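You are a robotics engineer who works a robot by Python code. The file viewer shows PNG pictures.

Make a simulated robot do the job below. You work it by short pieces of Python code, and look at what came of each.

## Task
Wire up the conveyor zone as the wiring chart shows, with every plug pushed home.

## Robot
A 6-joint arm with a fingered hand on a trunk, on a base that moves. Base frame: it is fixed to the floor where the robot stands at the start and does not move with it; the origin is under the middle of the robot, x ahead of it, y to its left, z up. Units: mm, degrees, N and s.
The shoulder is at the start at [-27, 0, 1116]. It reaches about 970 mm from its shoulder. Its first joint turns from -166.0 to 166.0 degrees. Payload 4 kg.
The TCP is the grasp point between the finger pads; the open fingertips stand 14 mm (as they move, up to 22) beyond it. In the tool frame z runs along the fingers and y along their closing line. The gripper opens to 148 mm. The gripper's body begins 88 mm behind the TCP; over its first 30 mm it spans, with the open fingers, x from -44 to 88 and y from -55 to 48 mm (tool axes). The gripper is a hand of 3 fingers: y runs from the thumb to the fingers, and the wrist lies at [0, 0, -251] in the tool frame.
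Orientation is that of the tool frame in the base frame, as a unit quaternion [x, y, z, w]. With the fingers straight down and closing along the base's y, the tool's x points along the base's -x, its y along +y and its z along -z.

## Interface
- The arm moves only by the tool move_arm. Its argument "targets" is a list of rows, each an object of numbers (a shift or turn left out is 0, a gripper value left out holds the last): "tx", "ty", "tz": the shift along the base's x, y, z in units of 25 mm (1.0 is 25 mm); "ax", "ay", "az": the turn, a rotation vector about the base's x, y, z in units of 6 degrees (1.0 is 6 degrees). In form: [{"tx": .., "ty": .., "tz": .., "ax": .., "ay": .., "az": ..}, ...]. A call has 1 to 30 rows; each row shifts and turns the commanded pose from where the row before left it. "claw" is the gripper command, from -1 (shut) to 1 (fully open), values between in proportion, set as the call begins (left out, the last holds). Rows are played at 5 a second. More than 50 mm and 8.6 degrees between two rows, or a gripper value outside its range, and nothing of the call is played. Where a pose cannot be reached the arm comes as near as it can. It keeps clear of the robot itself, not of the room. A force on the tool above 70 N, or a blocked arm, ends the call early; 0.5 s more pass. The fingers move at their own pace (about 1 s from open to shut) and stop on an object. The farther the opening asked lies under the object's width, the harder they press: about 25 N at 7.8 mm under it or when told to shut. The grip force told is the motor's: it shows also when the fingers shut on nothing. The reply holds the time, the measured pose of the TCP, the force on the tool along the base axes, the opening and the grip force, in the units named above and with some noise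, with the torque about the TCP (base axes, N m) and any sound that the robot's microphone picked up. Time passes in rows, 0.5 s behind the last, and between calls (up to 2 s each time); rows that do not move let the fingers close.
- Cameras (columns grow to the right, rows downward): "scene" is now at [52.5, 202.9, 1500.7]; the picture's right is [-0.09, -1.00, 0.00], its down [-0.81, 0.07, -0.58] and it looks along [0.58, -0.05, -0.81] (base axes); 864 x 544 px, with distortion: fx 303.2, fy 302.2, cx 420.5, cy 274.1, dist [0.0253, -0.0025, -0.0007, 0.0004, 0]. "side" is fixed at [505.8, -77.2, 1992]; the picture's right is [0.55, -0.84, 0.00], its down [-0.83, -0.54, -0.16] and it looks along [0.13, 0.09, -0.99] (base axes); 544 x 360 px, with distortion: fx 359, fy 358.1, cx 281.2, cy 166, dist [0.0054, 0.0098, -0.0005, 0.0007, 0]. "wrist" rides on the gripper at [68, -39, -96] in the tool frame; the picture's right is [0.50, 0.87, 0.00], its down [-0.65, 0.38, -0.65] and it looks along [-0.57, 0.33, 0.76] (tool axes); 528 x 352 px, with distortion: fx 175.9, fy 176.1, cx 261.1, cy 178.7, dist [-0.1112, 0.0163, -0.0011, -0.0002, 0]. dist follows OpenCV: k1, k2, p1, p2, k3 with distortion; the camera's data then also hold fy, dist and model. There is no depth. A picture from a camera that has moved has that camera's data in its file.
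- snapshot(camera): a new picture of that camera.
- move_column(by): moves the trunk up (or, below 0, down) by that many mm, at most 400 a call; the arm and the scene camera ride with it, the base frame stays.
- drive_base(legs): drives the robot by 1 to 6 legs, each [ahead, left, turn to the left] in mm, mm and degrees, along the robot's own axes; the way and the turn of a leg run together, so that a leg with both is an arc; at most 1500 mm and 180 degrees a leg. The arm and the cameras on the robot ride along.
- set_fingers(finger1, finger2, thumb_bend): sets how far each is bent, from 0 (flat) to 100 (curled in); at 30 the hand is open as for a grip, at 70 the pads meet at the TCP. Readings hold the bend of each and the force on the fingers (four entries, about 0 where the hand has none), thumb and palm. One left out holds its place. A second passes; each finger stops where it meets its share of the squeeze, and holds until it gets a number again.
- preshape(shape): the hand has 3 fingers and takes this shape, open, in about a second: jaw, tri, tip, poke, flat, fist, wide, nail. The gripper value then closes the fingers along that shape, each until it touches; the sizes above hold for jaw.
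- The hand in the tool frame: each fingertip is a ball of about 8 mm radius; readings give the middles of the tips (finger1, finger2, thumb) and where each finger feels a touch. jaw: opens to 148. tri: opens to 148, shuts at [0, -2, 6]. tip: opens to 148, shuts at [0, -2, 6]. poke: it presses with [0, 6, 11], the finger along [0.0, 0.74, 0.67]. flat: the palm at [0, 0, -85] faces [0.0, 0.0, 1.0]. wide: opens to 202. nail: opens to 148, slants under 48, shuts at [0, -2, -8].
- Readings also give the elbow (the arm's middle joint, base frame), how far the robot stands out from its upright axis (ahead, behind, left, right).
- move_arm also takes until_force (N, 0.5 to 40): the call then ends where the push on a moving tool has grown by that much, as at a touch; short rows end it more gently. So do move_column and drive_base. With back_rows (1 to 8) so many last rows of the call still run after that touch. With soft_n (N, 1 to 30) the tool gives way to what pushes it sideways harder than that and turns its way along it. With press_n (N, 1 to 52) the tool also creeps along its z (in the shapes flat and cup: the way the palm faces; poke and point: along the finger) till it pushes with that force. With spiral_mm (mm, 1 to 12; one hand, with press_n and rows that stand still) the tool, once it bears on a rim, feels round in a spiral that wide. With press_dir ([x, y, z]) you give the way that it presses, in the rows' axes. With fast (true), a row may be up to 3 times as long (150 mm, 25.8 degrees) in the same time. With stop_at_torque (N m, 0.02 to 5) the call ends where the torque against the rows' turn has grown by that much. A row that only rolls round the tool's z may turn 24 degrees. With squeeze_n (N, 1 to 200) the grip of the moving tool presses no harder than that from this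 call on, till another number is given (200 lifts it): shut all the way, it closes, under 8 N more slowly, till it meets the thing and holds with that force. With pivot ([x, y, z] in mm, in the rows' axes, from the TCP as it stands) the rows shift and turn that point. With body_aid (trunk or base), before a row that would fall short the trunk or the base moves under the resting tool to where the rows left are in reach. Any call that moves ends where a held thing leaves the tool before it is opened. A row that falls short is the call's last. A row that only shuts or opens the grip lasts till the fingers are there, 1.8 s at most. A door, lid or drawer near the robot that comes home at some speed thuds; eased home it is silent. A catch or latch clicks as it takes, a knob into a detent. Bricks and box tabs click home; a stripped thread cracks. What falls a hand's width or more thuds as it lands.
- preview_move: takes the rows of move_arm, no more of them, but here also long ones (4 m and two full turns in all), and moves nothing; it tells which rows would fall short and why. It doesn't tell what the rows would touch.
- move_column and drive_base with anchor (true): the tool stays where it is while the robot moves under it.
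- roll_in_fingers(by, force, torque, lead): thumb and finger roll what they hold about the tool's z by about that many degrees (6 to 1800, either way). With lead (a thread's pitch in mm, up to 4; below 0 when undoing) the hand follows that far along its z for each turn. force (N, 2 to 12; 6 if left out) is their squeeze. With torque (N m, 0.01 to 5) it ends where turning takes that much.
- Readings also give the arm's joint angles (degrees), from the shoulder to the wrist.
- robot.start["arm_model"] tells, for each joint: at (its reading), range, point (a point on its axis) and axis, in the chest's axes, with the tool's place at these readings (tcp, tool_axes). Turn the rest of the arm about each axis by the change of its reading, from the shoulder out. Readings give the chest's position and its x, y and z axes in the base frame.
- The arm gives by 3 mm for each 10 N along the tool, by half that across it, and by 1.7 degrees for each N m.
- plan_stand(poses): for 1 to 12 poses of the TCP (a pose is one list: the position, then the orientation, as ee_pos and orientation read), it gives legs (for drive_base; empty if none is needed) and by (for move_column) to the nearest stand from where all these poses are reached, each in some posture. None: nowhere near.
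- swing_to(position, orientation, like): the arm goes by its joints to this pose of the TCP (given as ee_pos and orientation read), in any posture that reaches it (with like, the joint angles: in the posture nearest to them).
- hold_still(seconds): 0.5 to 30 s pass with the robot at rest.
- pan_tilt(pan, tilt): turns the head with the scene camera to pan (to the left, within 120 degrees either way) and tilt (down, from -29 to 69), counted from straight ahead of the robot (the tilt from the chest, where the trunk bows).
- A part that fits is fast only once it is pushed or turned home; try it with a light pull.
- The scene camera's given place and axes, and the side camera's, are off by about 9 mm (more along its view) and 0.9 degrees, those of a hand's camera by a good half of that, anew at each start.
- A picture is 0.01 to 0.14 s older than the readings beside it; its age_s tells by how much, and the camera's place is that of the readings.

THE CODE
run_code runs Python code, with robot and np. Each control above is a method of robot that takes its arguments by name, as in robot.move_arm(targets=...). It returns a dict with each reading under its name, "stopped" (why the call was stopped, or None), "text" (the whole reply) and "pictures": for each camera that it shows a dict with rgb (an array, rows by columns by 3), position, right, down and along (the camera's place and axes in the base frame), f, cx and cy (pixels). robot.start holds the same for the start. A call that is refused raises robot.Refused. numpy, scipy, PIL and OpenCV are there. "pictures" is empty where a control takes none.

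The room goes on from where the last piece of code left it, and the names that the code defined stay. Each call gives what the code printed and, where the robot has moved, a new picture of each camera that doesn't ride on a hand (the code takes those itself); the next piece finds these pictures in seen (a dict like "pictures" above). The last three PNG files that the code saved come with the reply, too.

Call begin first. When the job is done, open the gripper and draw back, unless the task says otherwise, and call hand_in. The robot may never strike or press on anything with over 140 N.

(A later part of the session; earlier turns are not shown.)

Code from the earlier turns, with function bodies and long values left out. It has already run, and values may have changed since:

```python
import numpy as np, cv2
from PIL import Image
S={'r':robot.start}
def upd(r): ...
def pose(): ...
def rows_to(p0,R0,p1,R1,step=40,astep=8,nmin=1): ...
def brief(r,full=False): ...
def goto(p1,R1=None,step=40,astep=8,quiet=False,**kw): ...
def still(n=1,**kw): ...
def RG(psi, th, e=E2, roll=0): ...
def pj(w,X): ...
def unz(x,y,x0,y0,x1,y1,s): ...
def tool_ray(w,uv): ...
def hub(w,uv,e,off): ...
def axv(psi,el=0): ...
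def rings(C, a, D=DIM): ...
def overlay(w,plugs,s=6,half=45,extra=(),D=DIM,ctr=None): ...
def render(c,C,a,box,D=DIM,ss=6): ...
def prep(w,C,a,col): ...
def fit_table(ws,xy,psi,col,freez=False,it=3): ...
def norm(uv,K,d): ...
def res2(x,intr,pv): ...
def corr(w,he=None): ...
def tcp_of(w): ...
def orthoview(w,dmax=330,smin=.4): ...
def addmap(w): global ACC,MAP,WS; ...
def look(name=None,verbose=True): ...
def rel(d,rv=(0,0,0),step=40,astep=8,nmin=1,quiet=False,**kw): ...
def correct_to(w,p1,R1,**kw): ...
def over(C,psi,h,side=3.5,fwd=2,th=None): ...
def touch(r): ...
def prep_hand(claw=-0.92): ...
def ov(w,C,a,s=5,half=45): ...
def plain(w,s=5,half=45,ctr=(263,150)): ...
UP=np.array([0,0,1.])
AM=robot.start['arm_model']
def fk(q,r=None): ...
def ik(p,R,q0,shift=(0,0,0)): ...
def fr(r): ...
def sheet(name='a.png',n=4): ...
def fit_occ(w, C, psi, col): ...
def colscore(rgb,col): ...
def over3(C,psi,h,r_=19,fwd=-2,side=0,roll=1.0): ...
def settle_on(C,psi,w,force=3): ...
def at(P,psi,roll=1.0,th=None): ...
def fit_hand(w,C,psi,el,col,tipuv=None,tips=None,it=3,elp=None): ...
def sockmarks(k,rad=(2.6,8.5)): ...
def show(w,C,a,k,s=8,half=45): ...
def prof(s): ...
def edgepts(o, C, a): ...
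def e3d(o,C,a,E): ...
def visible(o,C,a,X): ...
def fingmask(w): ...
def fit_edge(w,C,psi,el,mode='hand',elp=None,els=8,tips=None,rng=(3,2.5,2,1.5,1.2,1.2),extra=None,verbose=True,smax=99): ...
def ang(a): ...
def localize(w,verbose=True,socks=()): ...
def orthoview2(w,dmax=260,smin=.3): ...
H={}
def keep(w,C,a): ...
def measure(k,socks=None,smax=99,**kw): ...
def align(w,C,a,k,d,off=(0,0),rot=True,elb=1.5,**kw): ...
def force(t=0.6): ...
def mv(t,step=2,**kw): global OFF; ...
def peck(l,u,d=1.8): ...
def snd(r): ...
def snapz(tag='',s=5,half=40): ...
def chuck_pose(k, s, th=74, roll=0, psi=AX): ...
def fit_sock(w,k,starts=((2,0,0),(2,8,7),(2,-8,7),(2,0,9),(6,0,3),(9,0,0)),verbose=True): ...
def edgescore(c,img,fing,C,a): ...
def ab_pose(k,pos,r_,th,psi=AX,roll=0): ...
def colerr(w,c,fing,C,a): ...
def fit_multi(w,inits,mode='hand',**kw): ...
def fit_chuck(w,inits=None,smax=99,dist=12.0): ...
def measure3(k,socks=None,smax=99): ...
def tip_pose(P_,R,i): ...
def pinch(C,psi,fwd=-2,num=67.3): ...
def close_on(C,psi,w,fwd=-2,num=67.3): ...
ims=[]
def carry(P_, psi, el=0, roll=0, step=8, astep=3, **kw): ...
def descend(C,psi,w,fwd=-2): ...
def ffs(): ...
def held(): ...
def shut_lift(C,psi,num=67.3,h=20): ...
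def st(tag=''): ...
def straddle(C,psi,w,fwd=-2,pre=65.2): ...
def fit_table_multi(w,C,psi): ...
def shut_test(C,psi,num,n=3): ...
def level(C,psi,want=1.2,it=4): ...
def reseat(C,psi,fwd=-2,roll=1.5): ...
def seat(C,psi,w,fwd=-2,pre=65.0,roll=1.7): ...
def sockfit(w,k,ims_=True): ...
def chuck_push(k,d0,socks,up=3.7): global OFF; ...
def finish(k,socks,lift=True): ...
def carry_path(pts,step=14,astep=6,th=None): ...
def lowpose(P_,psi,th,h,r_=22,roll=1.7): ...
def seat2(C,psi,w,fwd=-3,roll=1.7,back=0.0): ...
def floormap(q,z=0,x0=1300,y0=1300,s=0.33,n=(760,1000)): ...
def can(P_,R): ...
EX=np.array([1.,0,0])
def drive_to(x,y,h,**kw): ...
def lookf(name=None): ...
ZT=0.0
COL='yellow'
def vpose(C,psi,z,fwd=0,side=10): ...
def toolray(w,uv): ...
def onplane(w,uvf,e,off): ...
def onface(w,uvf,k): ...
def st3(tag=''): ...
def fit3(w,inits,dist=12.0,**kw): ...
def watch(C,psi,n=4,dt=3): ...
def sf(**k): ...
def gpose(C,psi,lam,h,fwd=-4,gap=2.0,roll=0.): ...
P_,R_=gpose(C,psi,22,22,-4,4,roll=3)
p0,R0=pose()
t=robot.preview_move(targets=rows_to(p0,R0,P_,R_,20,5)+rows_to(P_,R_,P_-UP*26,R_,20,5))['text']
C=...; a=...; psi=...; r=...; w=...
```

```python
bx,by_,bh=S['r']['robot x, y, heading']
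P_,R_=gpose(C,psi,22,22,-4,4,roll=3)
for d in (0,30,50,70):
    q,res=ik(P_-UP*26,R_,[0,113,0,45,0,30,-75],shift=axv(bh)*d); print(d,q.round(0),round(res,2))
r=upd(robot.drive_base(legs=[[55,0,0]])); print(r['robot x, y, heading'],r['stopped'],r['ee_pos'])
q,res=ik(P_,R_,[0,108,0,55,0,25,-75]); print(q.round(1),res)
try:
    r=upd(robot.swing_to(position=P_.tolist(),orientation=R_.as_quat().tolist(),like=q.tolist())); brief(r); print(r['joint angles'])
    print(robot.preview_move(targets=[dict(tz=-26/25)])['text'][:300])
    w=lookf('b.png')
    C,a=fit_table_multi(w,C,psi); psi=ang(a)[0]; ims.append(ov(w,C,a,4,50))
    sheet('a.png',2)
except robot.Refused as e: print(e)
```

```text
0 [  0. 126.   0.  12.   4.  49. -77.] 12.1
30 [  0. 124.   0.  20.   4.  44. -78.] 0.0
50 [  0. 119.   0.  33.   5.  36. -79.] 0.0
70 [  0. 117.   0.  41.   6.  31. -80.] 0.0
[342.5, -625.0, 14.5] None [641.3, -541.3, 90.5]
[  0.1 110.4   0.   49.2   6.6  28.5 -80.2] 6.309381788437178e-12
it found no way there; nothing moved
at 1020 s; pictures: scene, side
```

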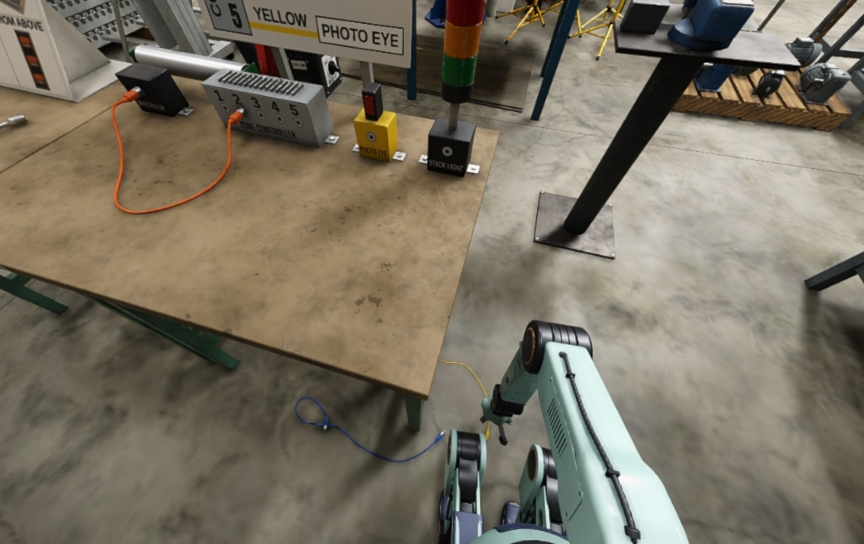

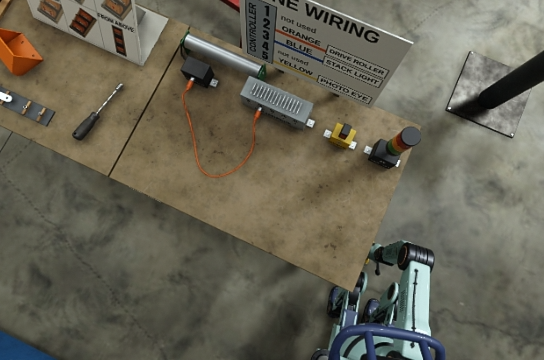

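```python
ims.clear()
r=upd(robot.drive_base(legs=[[-112,0,0]])); print(r['robot x, y, heading'],r['stopped'],r['ee_pos'])
sf(finger1=69.5,finger2=69.5,thumb_bend=58)
P_,R_=gpose(C,psi,0,22,-2,3,roll=3)
q,res=ik(P_,R_,[0,108,0,50,0,10,-75]); print(q.round(1),res)
r=upd(robot.swing_to(position=P_.tolist(),orientation=R_.as_quat().tolist(),like=q.tolist())); brief(r); print(r['joint angles'])
w=lookf(); st3()
C,a=fit_table_multi(w,C,psi); psi=ang(a)[0]; ims.append(ov(w,C,a,4,50))
sheet('a.png',2)
```

```text
[234.7, -653.2, 14.8] None [532.4, -569.9, 90.4]
{'finger1': 69.5, 'finger2': 69.5, 'thumb_bend': 58} [69.0, 69.0, 57.0] [[8.1, 5.1, 5.5], [-8.0, 5.0, 7.2], [-0.6, -31.9, 6.4]] [0.  0.  0.1]
[ -2.6 106.8   0.   52.  -23.2   8.9 -48.8] 4.469729042869035e-13
t 1023.5 pos [586.4, -548.1, 39.4] q [0.007, 1.0, -0.027, -0.002] F [1.0, -1.2, 0.0] T [0.01, 0.02, 0.0] w 22.4 gf 0.0 stop None
[-2.5, 106.8, 0.0, 52.1, -23.0, 9.1, -49.2]
 1024.0 F [-0.8, -0.3, -0.2] ff [0.1 0.1 0. ] bend [69.0, 69.0, 57.0] tips [[8.1, 5.1, 5.5], [-8.0, 5.0, 7.2], [-0.6, -31.9, 6.4]] z [30.5 28.8 31.6] None
   scores [1.62, 1.62, 1.62, 1.05, 1.05, 0.56]
C [ 587.25 -562.29    7.25] psi -178.9 el -0.0 tips axial [-7.6  1.1] dist [28.1, 31.7] up [22.2 25.1] n 185 rms 0.36 sd [0.1 0.1 0.1 0.3 0.2]
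at 1024 s; pictures: scene, side, a.png
```

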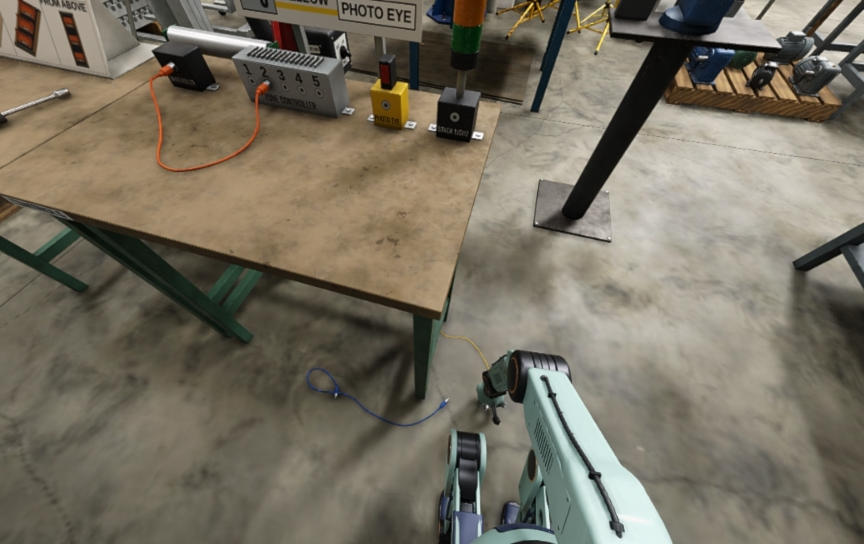

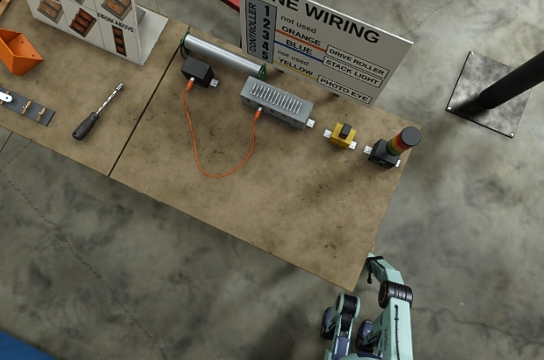

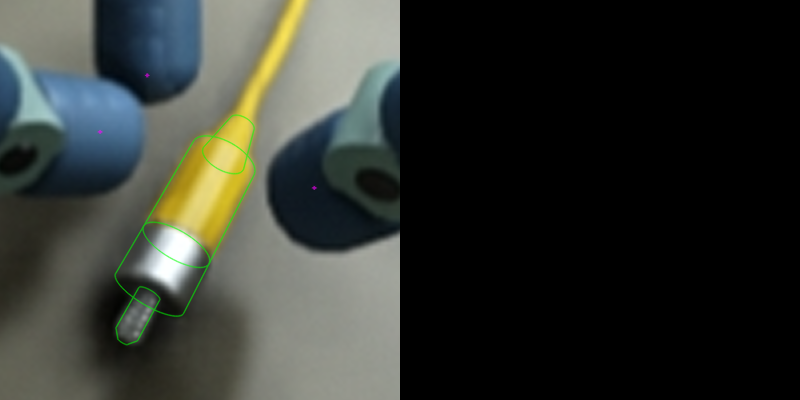

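```python
import inspect
w=lookf('w.png')
q=robot.snapshot(camera='scene')['pictures']['scene']; Image.fromarray(q['rgb']).resize((1296,816),Image.BICUBIC).save('sc.png')
q=robot.snapshot(camera='side')['pictures']['side']; Image.fromarray(q['rgb']).resize((1088,720),Image.BICUBIC).save('sd.png')
st3()
```

```text
1024.5 F [-0.5, -0.4, 0.2] ff [0. 0. 0.] bend [69.0, 69.0, 57.0] tips [[8.1, 5.1, 5.5], [-8.0, 5.0, 7.2], [-0.6, -31.9, 6.4]] z [30.5 28.8 31.6] None
at 1024 s; pictures: scene, side, w.png, sc.png, sd.png
```

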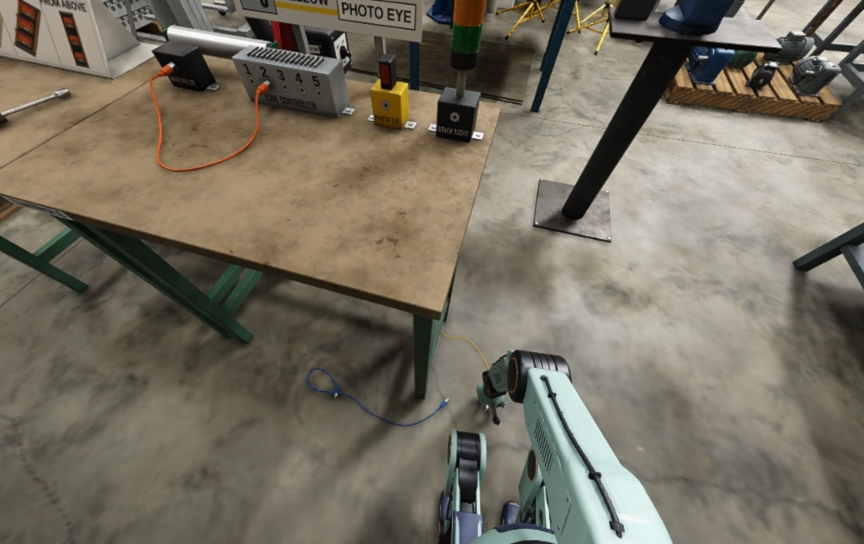

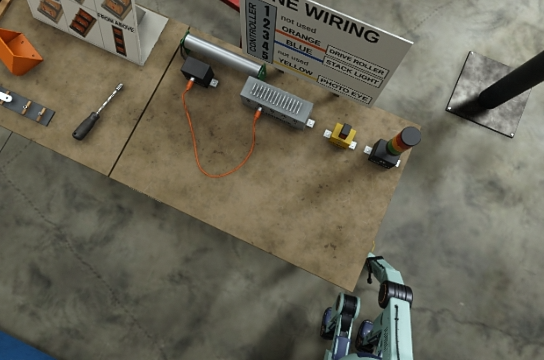

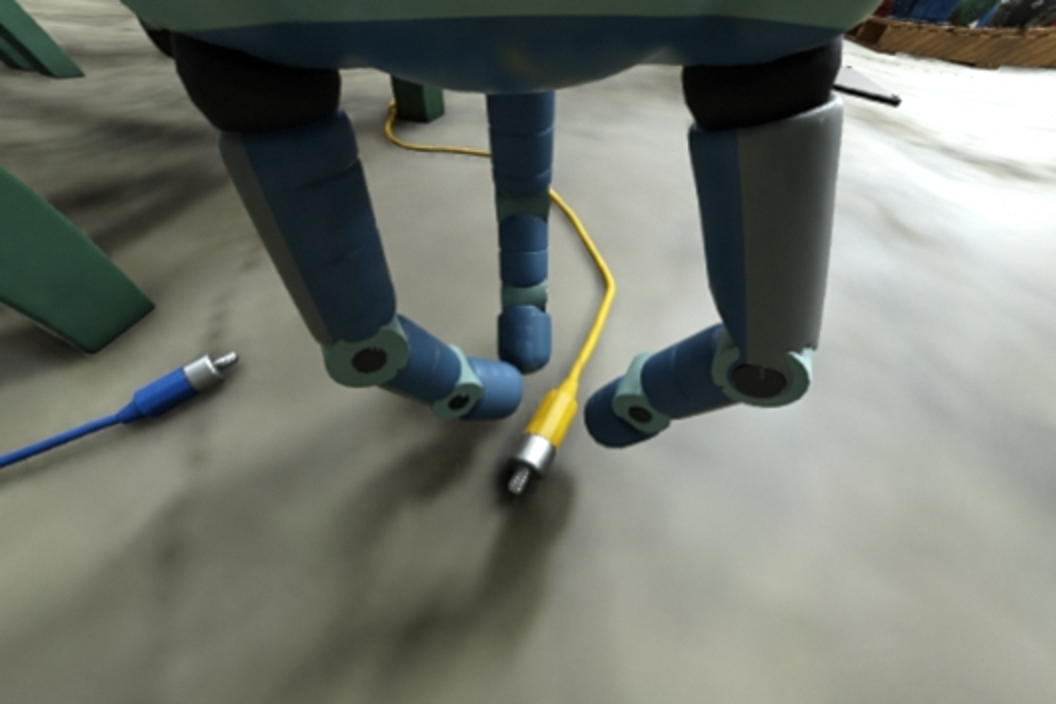

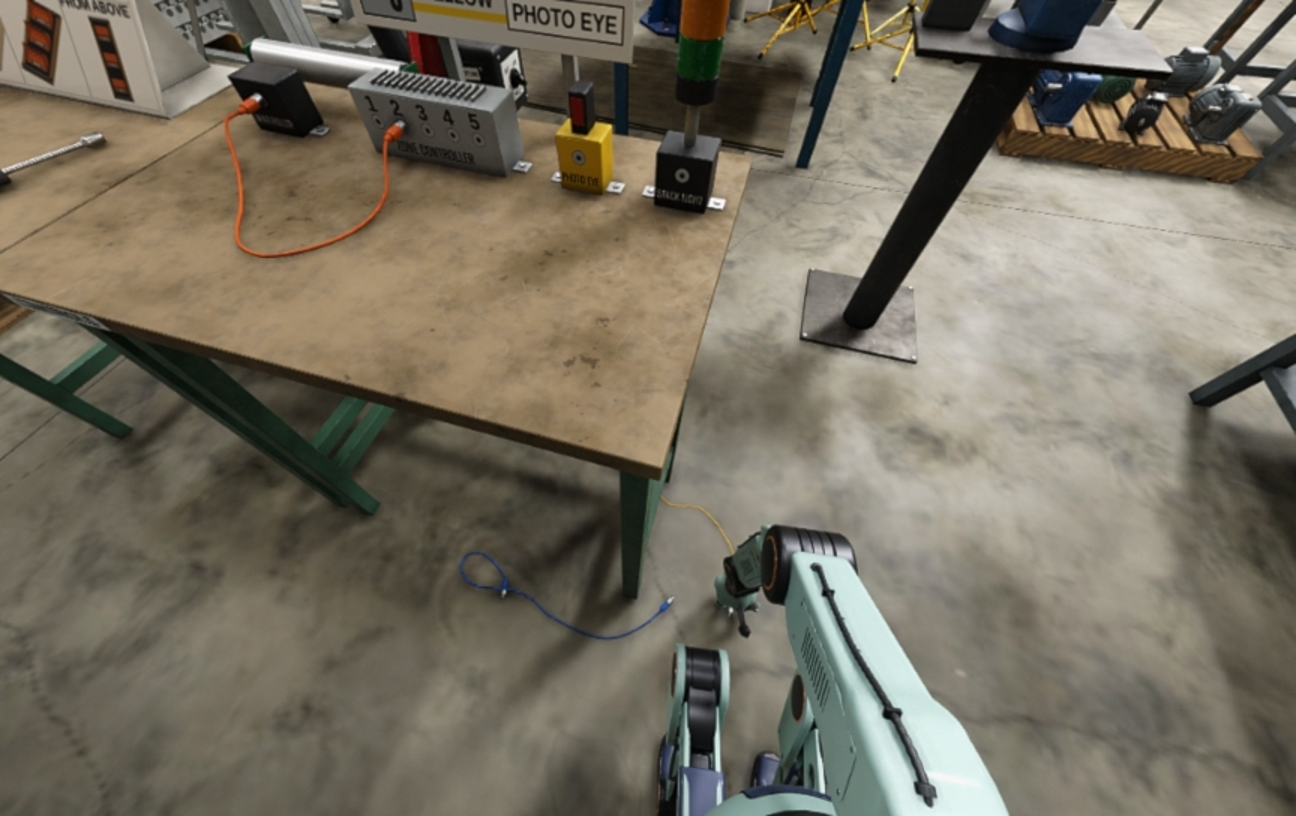

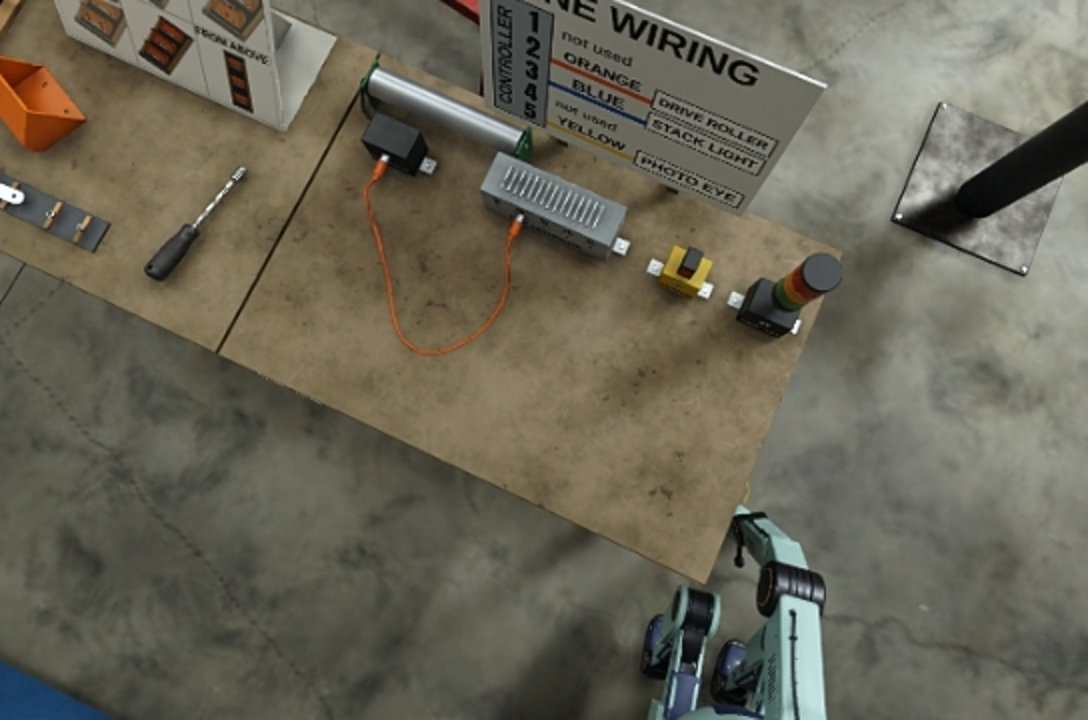

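```python
print(C,psi,ZT,COL)
ims.clear()
C,a=fit_multi(w,[(C,psi,0),(C+[2,0,0],psi,0),(C+[-2,0,0],psi,0),(C+[0,2,0],psi,0),(C+[0,-2,0],psi,0)],'table'); psi=ang(a)[0]
print(C,psi,tcp_of(w)[0],w['ee'])
Image.fromarray(ov(w,C,a,6,50)).save('a.png')
p1,R1=gpose(C,psi,0,0,fwd=-2,gap=2,roll=3); print(p1,np.degrees((R1*tcp_of(w)[1].inv()).as_rotvec()))
```

```text
[ 587.25 -562.29    7.25] -178.9187905504988 0.0 yellow
   scores [1.72, 1.72, 1.72, 1.72, 1.72]
C [ 587.31 -562.31    7.25] psi -179.0 el -0.0 tips axial [-7.6  1.1] dist [28.1, 31.7] up [22.2 25.1] n 185 rms 0.31 sd [0.1 0.1 0.1 0.2 0.2]
[ 587.31 -562.31    7.25] -179.03126562408568 [ 586.5  -549.49   36.96] [ 587.2 -549.    36.3]
[ 589.1  -549.99   15.11] [0.18 0.01 1.93]
at 1024 s; pictures: a.png
```

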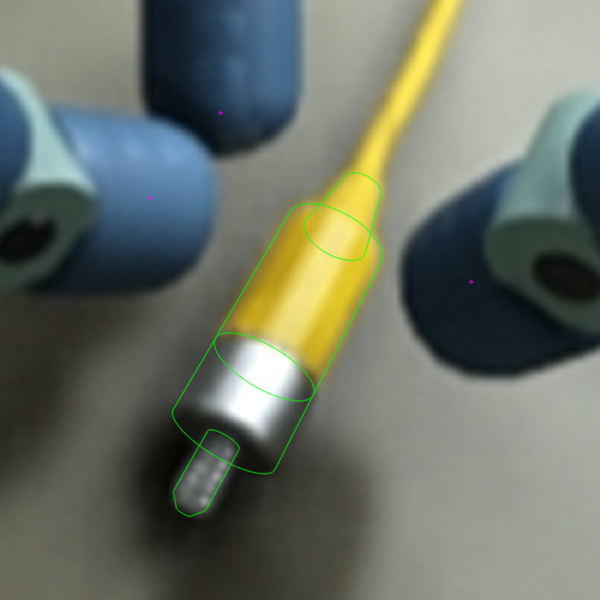

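```python
p1,R1=gpose(C,psi,0,4,fwd=2,gap=2,roll=3)
correct_to(w,p1,R1,step=8); still(2)
w=lookf(); st3('above'); print(tcp_of(w)[0],p1)
F0=np.array(upd(robot.hold_still(seconds=.6))['mean force'])
for i in range(8):
    rel([0,0,-1],quiet=True); r=upd(robot.hold_still(seconds=.5)); F=np.array(r['mean force'])-F0; print(r['ee_pos'],F.round(2),ffs())
    if F[2]>0.6 or ffs().max()>.6: break
w=lookf(); st3('down'); C,a=fit_table_multi(w,C,psi); psi=ang(a)[0]
Image.fromarray(ov(w,C,a,6,50)).save('a.png')
```

```text
t 1026.1 pos [585.8, -549.1, 18.9] q [-0.006, 1.0, -0.027, 0.0] F [0.2, 0.1, -0.2] T [0.03, -0.02, -0.01] w 22.4 gf 0.0 stop None
above 1027.0 F [-0.1, 0.5, 0.7] ff [0.1 0.  0.1] bend [69.0, 69.0, 57.0] tips [[8.1, 5.1, 5.5], [-8.0, 5.0, 7.2], [-0.6, -31.9, 6.4]] z [13.1 11.4 14.2] None
[ 585.82 -549.65   19.24] [ 585.1  -550.06   19.11]
[585.6, -551.5, 18.5] [ 0.16  0.04 -0.17] [0. 0. 0.]
[586.9, -550.9, 16.5] [ 0.26  0.16 -0.61] [0. 0. 0.]
[586.4, -549.9, 16.5] [ 0.45  0.08 -0.42] [0.1 0.  0. ]
[586.7, -549.8, 15.3] [0.39 0.24 0.24] [0.2 0.2 0.1]
[587.0, -549.7, 15.2] [-0.27  0.29  2.89] [1.6 2.2 0.1]
down 1032.8 F [0.1, -0.4, 4.6] ff [1.2 2.2 0.1] bend [69.0, 69.0, 57.0] tips [[8.5, 4.9, 6.0], [-8.8, 5.0, 6.5], [-0.6, -31.9, 6.4]] z [ 9.   8.6 10.5] None
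   scores [1.78, 1.77, 1.77, 1.77, 1.14, 1.11]
C [ 587.51 -562.1     7.24] psi -178.9 el 0.0 tips axial [-8.5  0. ] dist [16.9, 20.2] up [1.4 3.4] n 185 rms 0.34 sd [0.1 0.1 0.1 0.2 0.2]
at 1033 s; pictures: scene, side, a.png
```

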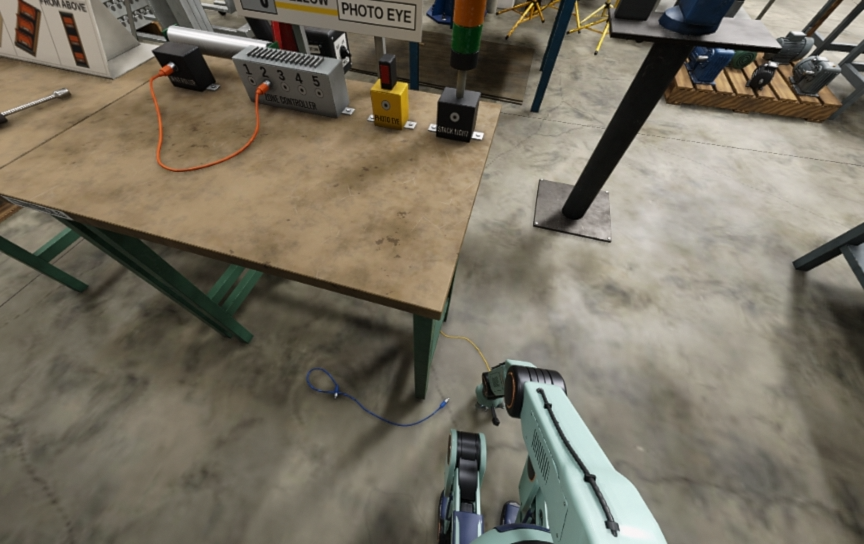

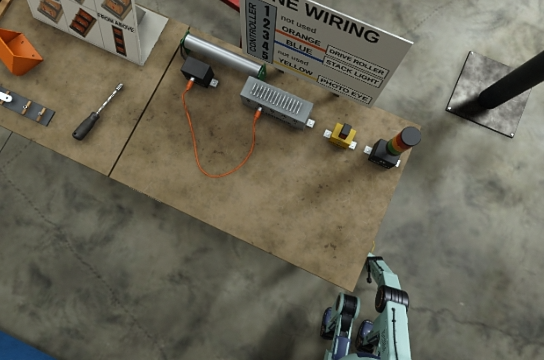

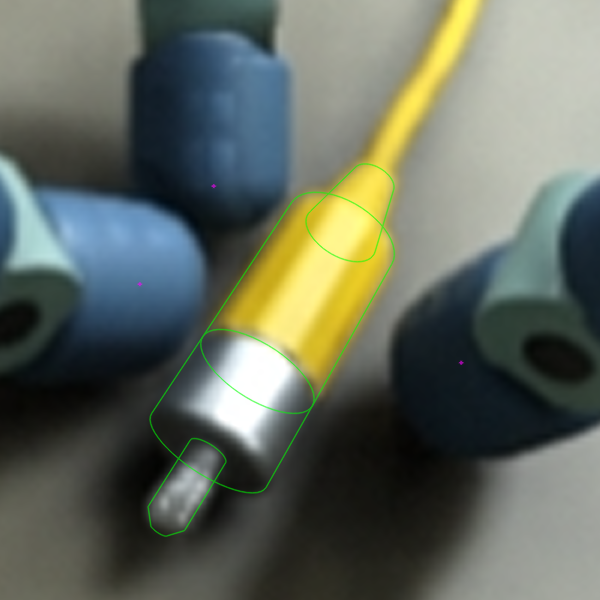

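```python
rel([0,0,0.6],quiet=True); still(2); st3('pre')
sf(thumb_bend=69); st3('closed'); print(touch(S['r']))
ims.clear(); w,C,a=watch(C,psi,3,2); sheet('a.png',3)
```

```text
pre 1033.6 F [1.6, -0.5, 3.8] ff [1.2 2.3 0.1] bend [69.0, 69.0, 57.0] tips [[8.5, 4.9, 6.0], [-8.8, 5.0, 6.5], [-0.6, -31.9, 6.4]] z [ 9.   8.6 10.5] None
{'thumb_bend': 69} [67.0, 67.0, 69.0] [[10.3, 10.3, 6.8], [-8.2, 11.4, 7.1], [0.3, -13.0, 8.4]] [10.7 14.  21.3]
closed 1034.9 F [1.8, -3.0, 5.2] ff [10.7 14.  21.3] bend [67.0, 67.0, 69.0] tips [[10.3, 10.3, 6.8], [-8.2, 11.4, 7.1], [0.3, -13.0, 8.4]] z [9.1 8.8 8.8] None
['touch: [[9.1, 6.1, 8.7], [-8.4, 6.1, 10.1], [0.5, -7.7, 8.6]]']
hold 1035.5 F [1.9, -2.4, 5.6] ff [12.3 15.5 24.8] bend [67.0, 68.0, 69.0] tips [[10.3, 10.3, 6.8], [-8.2, 11.4, 7.1], [0.2, -13.6, 7.3]] z [8.9 8.6 9.7] None
   scores [-0.06, -0.1]
C [ 588.94 -555.71    3.47] psi -178.4 el -1.2 tips axial [-6.9  1.9] dist [16.7, 10.9] up [5.1 6.3] n 147 rms 0.59 sd [0.6 0.3 1.  0.6 1.4]
   in tool [-1.6 -4.4 13.1] lam 1.1 yaw 0.9 axial [11.6 -6.9  1.9] above [6.5 5.8 5.8]
hold 1038.0 F [1.6, -4.1, 5.2] ff [12.4 15.4 24.8] bend [67.0, 68.0, 69.0] tips [[10.3, 10.3, 6.8], [-8.2, 11.4, 7.1], [0.2, -13.6, 7.3]] z [8.9 8.6 9.7] None
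   scores [-0.02]
C [ 590.95 -555.45    3.09] psi 179.6 el -9.5 tips axial [-5.1  2.5] dist [16.6, 11.7] up [5.5 6.6] n 148 rms 0.59 sd [0.4 0.3 0.9 0.5 1.2]
   in tool [-3.6 -4.1 13.5] lam 9.3 yaw -1.5 axial [13.  -5.1  2.5] above [8.8 5.5 6.7]
hold 1040.5 F [1.0, -2.4, 5.1] ff [12.3 15.5 24.9] bend [67.0, 68.0, 69.0] tips [[10.3, 10.3, 6.8], [-8.2, 11.4, 7.1], [0.2, -13.6, 7.3]] z [8.9 8.6 9.7] None
   scores [0.06]
C [ 591.12 -555.44    3.01] psi 179.3 el -10.1 tips axial [-4.9  2.6] dist [16.6, 11.8] up [5.6 6.7] n 144 rms 0.62 sd [0.4 0.3 0.9 0.5 1.2]
   in tool [-3.8 -4.1 13.5] lam 9.9 yaw -1.9 axial [13.2 -4.9  2.6] above [9.1 5.6 6.8]
at 1040 s; pictures: scene, side, a.png
```

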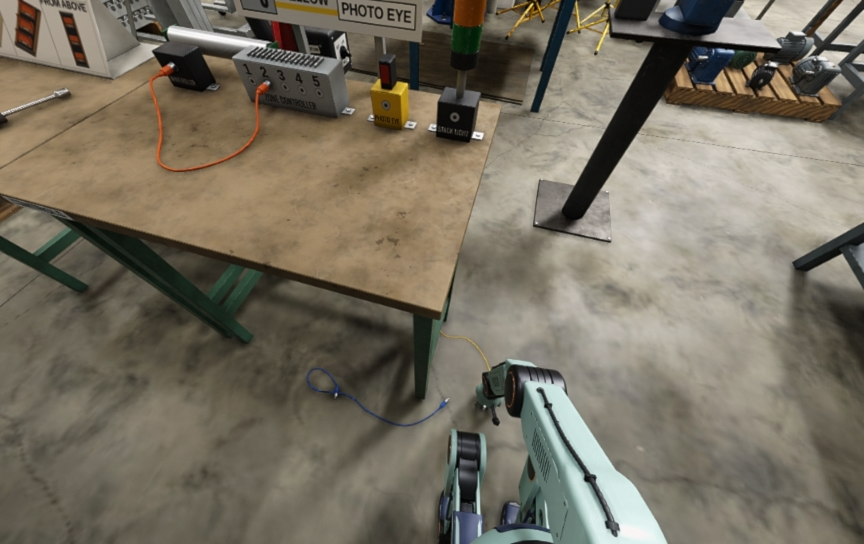

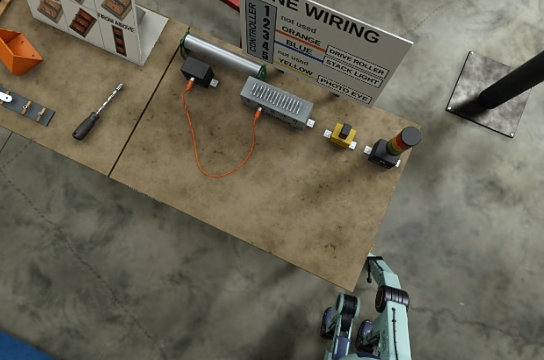

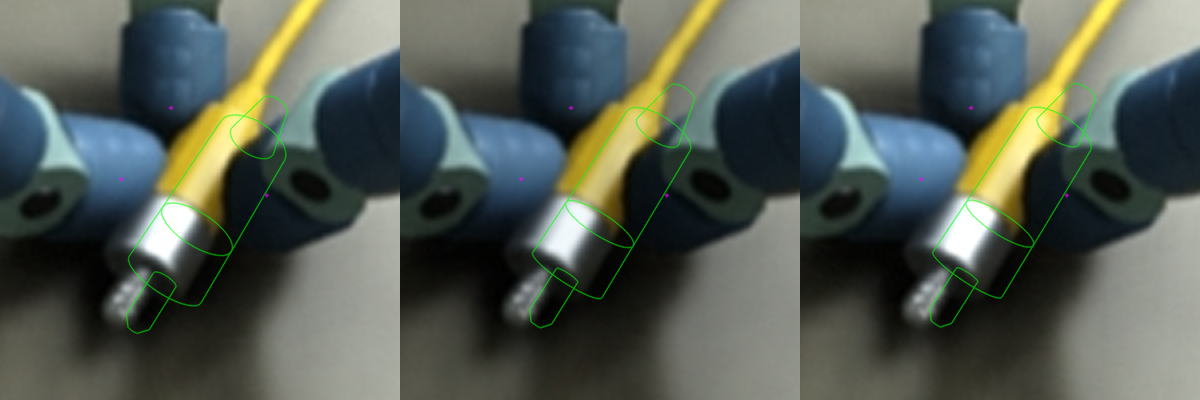

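```python
def watch2(n=3,dt=3,lam=0,x0=-2,first=True):
    for i in range(n):
        w=LK(); st3('hold'); p,R=tcp_of(w); T=np.array(w['tips'])
        if i==0 and first:
            mid=((T[0]+T[1])/2+T[2])/2; at_=np.array([np.cos(np.radians(lam)),0,np.sin(np.radians(lam))]); ps,el=ang(R.apply(at_))
            inits=[(p+R.apply(mid+at_*u+[0,0,v]),ps,el) for u in (x0-3,x0,x0+3) for v in (-2,1,4)]
        else: inits=[(p+R.apply(H['C']),*ang(R.apply(H['a'])))]
        C,a=fit3(w,inits); keep(w,C,a); ims.append(overlay(w,[(C,a)],4,50,[p+R.apply(w['tips'])],ctr=np.array([265.,152.])))
        if i<n-1: upd(robot.hold_still(seconds=dt))
    return w,C,a
LK=lookf
ims.clear(); w,C,a=watch2(1)
rel([0,0,12],step=4); w,C,a=watch2(3,3,first=False); sheet('a.png',4)
```

```text
hold 1041.0 F [2.2, -3.6, 5.3] ff [12.3 15.6 24.8] bend [67.0, 68.0, 69.0] tips [[10.3, 10.3, 6.8], [-8.2, 11.4, 7.1], [0.2, -13.6, 7.3]] z [8.9 8.6 9.7] None
   scores [1.31, 1.29, 1.29, 1.29, 1.29, 0.9]
C [ 585.35 -552.82    9.55] psi -175.9 el 1.2 tips axial [-10.9  -1. ] dist [12.5, 11.9] up [-0.9  0.2] n 134 rms 0.40 sd [0.4 0.2 0.6 0.3 0.8]
   in tool [ 1.9 -1.8  6.8] lam -1.2 yaw 3.5 axial [  7.6 -10.9  -1. ] above [-0.1 -0.1 -0.4]
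t 1042.0 pos [585.8, -550.1, 27.0] q [-0.006, 1.0, -0.026, 0.0] F [0.7, -0.2, -1.0] T [-0.03, 0.0, 0.03] w 9.8 gf 22.9 stop None
hold 1042.5 F [0.1, -0.7, 0.7] ff [11.  11.9 22.6] bend [67.0, 67.0, 69.0] tips [[10.3, 10.3, 6.8], [-8.2, 11.4, 7.1], [0.2, -13.6, 7.3]] z [19.7 19.3 20.4] None
   scores [1.13]
C [ 583.75 -551.87   20.28] psi -174.8 el 1.7 tips axial [-11.4  -1. ] dist [12.1, 12.2] up [-1.   0.2] n 130 rms 0.37 sd [0.4 0.2 0.7 0.3 0.8]
   in tool [ 2.2 -1.6  6.8] lam -1.4 yaw 4.7 axial [  7.1 -11.4  -1. ] above [-0.2 -0.  -0.4]
hold 1046.0 F [-0.2, 0.8, 0.3] ff [10.8 12.1 22.5] bend [67.0, 67.0, 69.0] tips [[10.3, 10.3, 6.8], [-8.2, 11.4, 7.1], [0.2, -13.6, 7.3]] z [19.7 19.3 20.4] None
   scores [1.13]
C [ 583.83 -551.82   20.11] psi -174.8 el 1.5 tips axial [-11.3  -0.9] dist [12.0, 12.2] up [-0.8  0.3] n 131 rms 0.39 sd [0.4 0.2 0.7 0.3 0.8]
   in tool [ 2.1 -1.5  7. ] lam -1.2 yaw 4.6 axial [  7.2 -11.3  -0.9] above [ 0.   0.1 -0.3]
hold 1049.5 F [-0.1, -0.3, -0.1] ff [11.  12.  22.5] bend [67.0, 67.0, 69.0] tips [[10.3, 10.3, 6.8], [-8.2, 11.4, 7.1], [0.2, -13.6, 7.3]] z [19.7 19.3 20.4] None
   scores [1.16]
C [ 583.93 -551.79   19.97] psi -174.9 el 1.4 tips axial [-11.2  -0.9] dist [12.0, 12.2] up [-0.7  0.5] n 131 rms 0.39 sd [0.4 0.2 0.7 0.3 0.8]
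   in tool [ 2.  -1.5  7.1] lam -1.1 yaw 4.5 axial [  7.4 -11.2  -0.9] above [ 0.2  0.2 -0.1]
at 1050 s; pictures: scene, side, a.png
```

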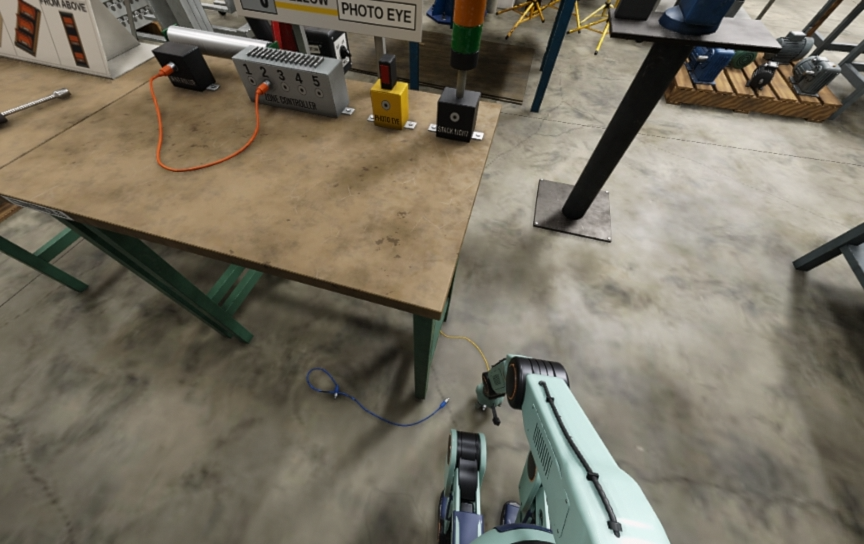

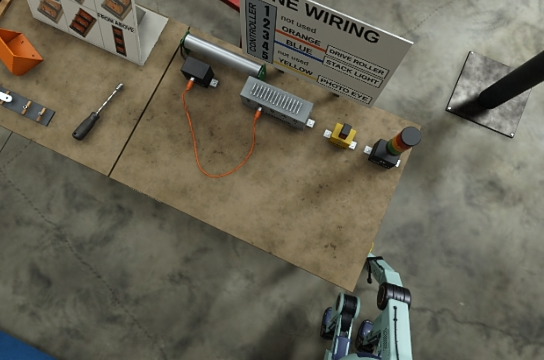

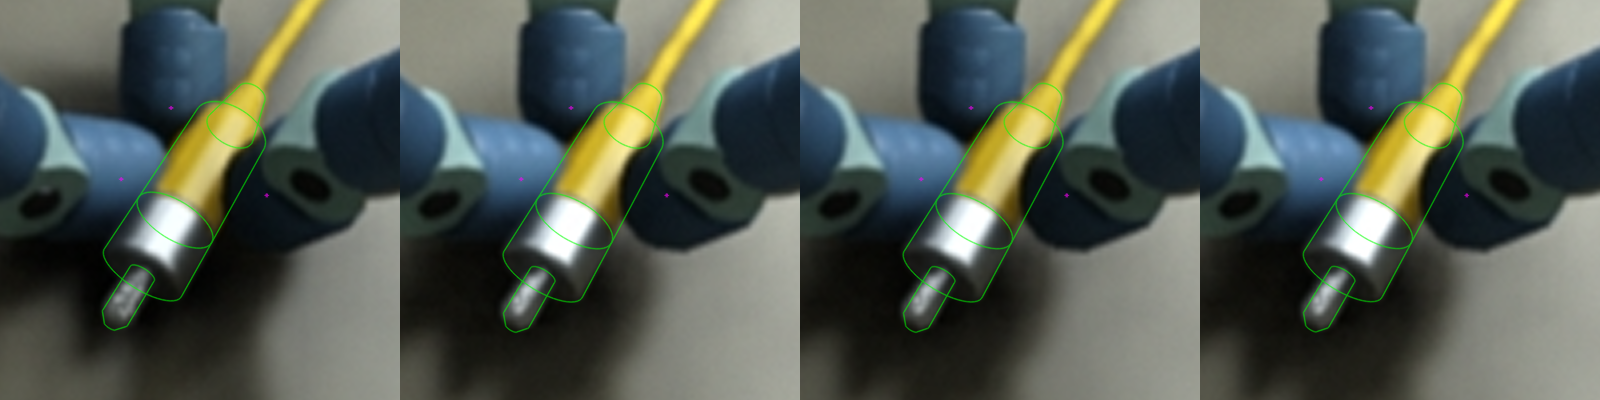

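```python
print(AM['range'])
q0=np.array(S['r']['joint angles']); p,R=pose(); sh=p-fk(q0)[0]; print(sh)
b=np.array(S['r']['robot x, y, heading'])
def arcp(az,d,z): return np.array([b[0],b[1],0])+axv(b[2]+az)*d+[0,0,z]
q=q0
for az,ps,z in ((0,200,40),(-5,225,40),(-15,245,40),(-25,255,40),(-35,250,40),(-45,240,40),(-45,240,16)):
    q,e=ik(arcp(az,365,z),RG(ps,0,EX,3),q,sh); print(az,ps,arcp(az,365,z).round(0),q.round(0),round(e,1))
for lam in (10,20,25):
    q,e=ik(arcp(-45,365,16),RG(240,lam,EX,3),q,sh); print(lam,q.round(0),round(e,1))
```

```text
[[-164.0, 164.0], [-84.0, 118.0], [0.0, 0.0], [2.0, 147.0], [-164.0, 164.0], [-115.0, 115.0], [-172.0, 172.0]]
[-0.34  0.3  -0.03]
0 200 [ 588. -554.   40.] [ -2. 106.   0.  54. -32.   7. -62.] 0.0
-5 225 [ 595. -585.   40.] [  2. 106.   0.  56. -36.   4. -86.] 0.0
-15 245 [ 600. -649.   40.] [  10.  106.    0.   57. -131.   -1.  -19.] 0.0
-25 255 [ 594. -712.   40.] [ 17. 106.   0.  58. -84.  -3. -83.] 0.0
-35 250 [ 578. -774.   40.] [ 25. 107.   0.  58. -80.  -5. -89.] 0.0
-45 240 [ 550. -831.   40.] [ 32. 108.   0.  59. -76.  -7. -90.] 0.0
-45 240 [ 550. -831.   16.] [  32.  113.    0.   50. -107.   -7.  -59.] 0.0
10 [  27.  114.    0.   47.  -31.    8. -131.] 0.0
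20 [  22.  117.    0.   38.  -41.   22. -117.] 0.0
25 [  20.  121.    0.   29.  -40.   31. -117.] 0.0
at 1050 s; pictures: none, as the robot has not moved
```

```python
for az in (-15,0):
  for rel_ in (-90,-70,-50,-30,0):
    for d in (340,365,390):
        out=[]
        for lam in (0,22):
            q,e=ik(arcp(az,d,18),RG(b[2]+az+rel_,lam,EX,3),[0,110,0,50,-40,15,-120],sh); out.append(str(q.round(0)[[0,1,3,4,5,6]].astype(int)))
        print(az,rel_,d,*out)
```

```text
-15 -90 340 [  10  110   55  -54   -3 -121] [  -1  115   43  -64   25 -101]
-15 -90 365 [  10  111   49 -147   -4  -27] [   0  117   35  -53   28 -113]
-15 -90 390 [  10  113   42   14    9 -189] [   0  124   18  -41   35 -129]
-15 -70 340 [  10  110   55  -68   -4 -127] [ -1 113  52 -98  22 -86]
-15 -70 365 [  11  111   49 -137   -5  -58] [  0 114  46 -87  22 -98]
-15 -70 390 [  11  113   41 -160  -10  -35] [   0  116   38  -74   22 -113]
-15 -50 340 [  11  110   54  -84   -4 -131] [   0  112   58 -131   25  -73]
-15 -50 365 [  11  111   48 -136   -6  -80] [   1  113   53 -124   22  -82]
-15 -50 390 [  11  113   40 -156  -11  -59] [   2  114   47 -114   19  -93]
-15 -30 340 [  11  110   54 -101   -5 -135] [   4  112   62 -156   29  -71]
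-15 -30 365 [  12  111   47 -139   -8  -97] [   4  113   57 -153   25  -75]
-15 -30 390 [  12  113   39 -156  -13  -80] [   5  113   53 -149   21  -80]
-15 0 340 [  12  110   52 -123   -7 -143] [  10  113   63 -186   32  -78]
-15 0 365 [  12  112   45 -147  -11 -119] [  11  113   59 -187   28  -77]
-15 0 390 [  12  114   36 -159  -16 -107] [  11  113   54 -189   24  -76]
0 -90 340 [  -1  109   55    8   -1 -188] [ -12  115   43  -70   27 -100]
0 -90 365 [  -1  111   49   -2    4 -177] [ -11  118   34  -60   29 -112]
0 -90 390 [   0  112   41   -1   10 -179] [ -11  125   16  -46   36 -129]
0 -70 340 [   0  109   55  -51   -1 -149] [ -11  113   51 -102   24  -87]
0 -70 365 [   0  111   48 -166   -4  -34] [-11 114  46 -92  24 -99]
0 -70 390 [   0  113   41    6   10 -206] [ -10  116   38  -79   24 -113]
0 -50 340 [   0  110   54  -94   -2 -127] [  -9  113   58 -132   27  -78]
0 -50 365 [   0  111   48 -158   -6  -62] [  -9  113   53 -125   24  -86]
0 -50 390 [   0  113   40   11   11 -231] [  -8  114   47 -116   21  -96]
0 -30 340 [   1  110   53 -120   -3 -121] [  -6  113   61 -156   30  -77]
0 -30 365 [   1  111   47 -157   -7  -83] [  -5  113   57 -153   26  -81]
0 -30 390 [   1  113   39   12   13 -253] [  -5  113   52 -149   22  -86]
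0 0 340 [   1  110   52 -144   -6 -127] [   1  113   63 -187   31  -84]
0 0 365 [   1  111   45 -162  -10 -109] [   1  112   59 -187   27  -83]
0 0 390 [   1  114   36   11   16 -282] [   1  113   54 -189   23  -82]
at 1050 s; pictures: none, as the robot has not moved
```

```python
def jpath(qs,nper):
    P=[]
    for qa,qb,n in zip(qs[:-1],qs[1:],nper):
        for t in np.linspace(0,1,n+1)[1:]:
            pp,RR=fk(np.array(qa)*(1-t)+np.array(qb)*t); P.append((pp+sh,RR))
    return P
def prow(P,p0=None,R0=None):
    if p0 is None: p0,R0=pose()
    rows=[]
    for pp,RR in P: rows+=rows_to(p0,R0,pp,RR,45,8.4); p0,R0=pp,RR
    return rows
q0=np.array(S['r']['joint angles']); sh=pose()[0]-fk(q0)[0]
q1,e1=ik(arcp(0,365,50),RG(190,0,EX,3),q0,sh)
q2,e2=ik(arcp(-12,365,50),RG(b[2]-12-95,15,EX,3),[0,110,0,46,-70,20,-99],sh)
q3,e3=ik(arcp(-42,365,50),RG(b[2]-42-72,22,EX,3),[25,110,0,46,-92,24,-99],sh)
print(q1.round(0),q2.round(0),q3.round(0),e1,e2,e3)
P=jpath([q0,q1,q2,q3],[3,14,10])
for pp,RR in P: print(pp.round(0),np.round(ang(RR.apply(EX)),0))
rows=prow(P); print(len(rows)); print(robot.preview_move(targets=rows[:30])['text'])
```

```text
[ -2. 104.   0.  57. -34.   6. -50.] [  1. 106.   0.  55. -66.  17. -98.] [ 19. 108.   0.  59. -90.  18. -83.] 2.9062647720062e-13 2.3111310415656834e-11 6.526719563181921e-13
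[ 587. -552.   34.] [-176.   -0.]
[ 588. -554.   42.] [-173.   -0.]
[ 588. -554.   50.] [-170.   -0.]
[ 588. -559.   50.] [-164.    1.]
[ 587. -564.   49.] [-159.    1.]
[ 587. -570.   49.] [-153.    2.]
[ 587. -575.   49.] [-148.    3.]
[ 587. -580.   48.] [-143.    4.]
[ 588. -586.   48.] [-137.    5.]
[ 588. -591.   48.] [-132.    7.]
[ 589. -597.   48.] [-126.    8.]
[ 591. -602.   48.] [-121.    9.]
[ 592. -608.   49.] [-115.   10.]
[ 594. -613.   49.] [-110.   11.]
[ 595. -619.   49.] [-104.   13.]
[ 597. -624.   50.] [-99.  14.]
[ 600. -630.   50.] [-93.  15.]
[ 598. -650.   49.] [-94.  16.]
[ 596. -669.   49.] [-95.  17.]
[ 594. -689.   49.] [-95.  17.]
[ 590. -708.   48.] [-96.  18.]
[ 587. -726.   48.] [-97.  19.]
[ 582. -745.   48.] [-98.  20.]
[ 577. -763.   49.] [-98.  20.]
[ 572. -780.   49.] [-99.  21.]
[ 566. -798.   49.] [-100.   21.]
[ 560. -814.   50.] [-101.   22.]
27
every row is in reach
fingertips at the last pose, as now bent (base frame): [[548.0, -824.0, 47.0], [550.0, -808.0, 40.0], [573.0, -819.0, 44.0]]
at 1050 s; pictures: scene, side
```

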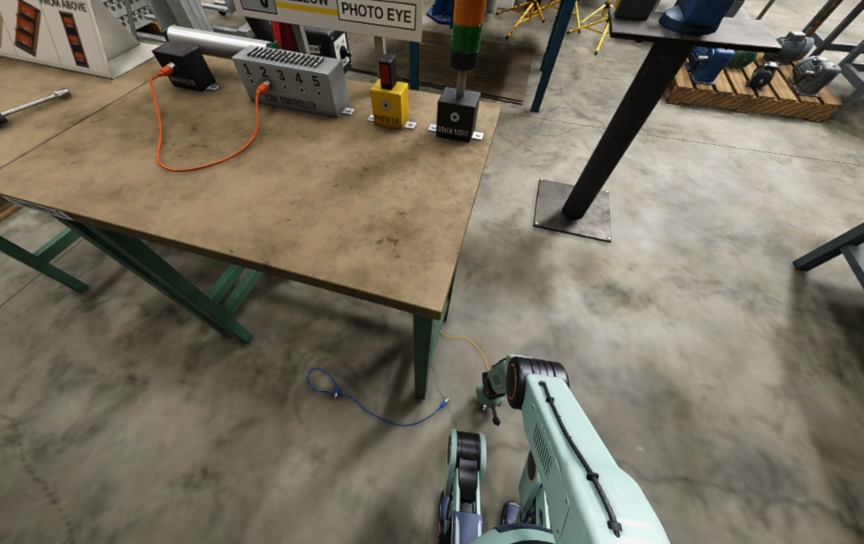

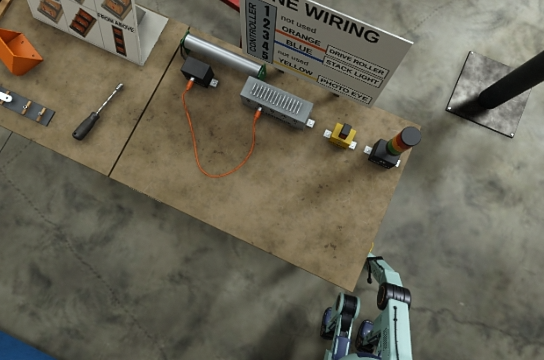

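```python
r=upd(robot.move_arm(targets=rows)); brief(r,True)
ims.clear(); w,C,a=watch2(2,3,first=False); sheet('a.png',2)
w=lookf('w.png')
```

```text
t 1055.3 pos [559.7, -814.2, 49.0] q [-0.632, 0.75, -0.142, -0.129] F [0.1, 0.5, -0.4] T [0.02, 0.01, -0.02] w 9.0 gf 21.6 stop None
   bend [67.0, 67.0, 69.0] ff [10.6, 11.6, 0.0, 0.1, 21.0, 0.0] tips [[10.3, 10.3, 6.8], [-8.2, 11.4, 7.1], [-0.1, -11.8, 6.9]] J [18.7, 107.8, 0.0, 58.3, -89.9, 17.7, -84.0]
hold 1055.8 F [0.6, 0.0, -0.5] ff [10.5 11.8 21. ] bend [67.0, 67.0, 69.0] tips [[10.3, 10.3, 6.8], [-8.2, 11.4, 7.1], [-0.1, -11.8, 6.9]] z [46.2 38.9 43.3] None
   scores [1.34]
C [ 560.99 -818.8    39.16] psi -98.0 el 20.5 tips axial [-8.9  0. ] dist [11.6, 12.5] up [-0.2  4.2] n 116 rms 0.31 sd [0.2 0.2 0.9 0.4 1. ]
   in tool [ 0.2  0.  10.9] lam 1.7 yaw 2.0 axial [ 9.6 -8.9  0. ] above [4.4 3.5 4. ]
hold 1059.3 F [-0.3, 0.9, -0.3] ff [10.5 11.7 21. ] bend [67.0, 67.0, 69.0] tips [[10.3, 10.3, 6.8], [-8.2, 11.4, 7.1], [-0.1, -11.8, 6.9]] z [46.2 38.9 43.3] None
   scores [1.36]
C [ 561.1  -818.82   39.41] psi -98.0 el 20.5 tips axial [-8.9 -0. ] dist [11.6, 12.3] up [-0.4  4. ] n 118 rms 0.29 sd [0.2 0.2 0.9 0.4 1. ]
   in tool [ 0.2 -0.1 10.7] lam 1.7 yaw 2.0 axial [ 9.6 -8.9 -0. ] above [4.2 3.3 3.8]
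at 1060 s; pictures: scene, side, a.png, w.png
```

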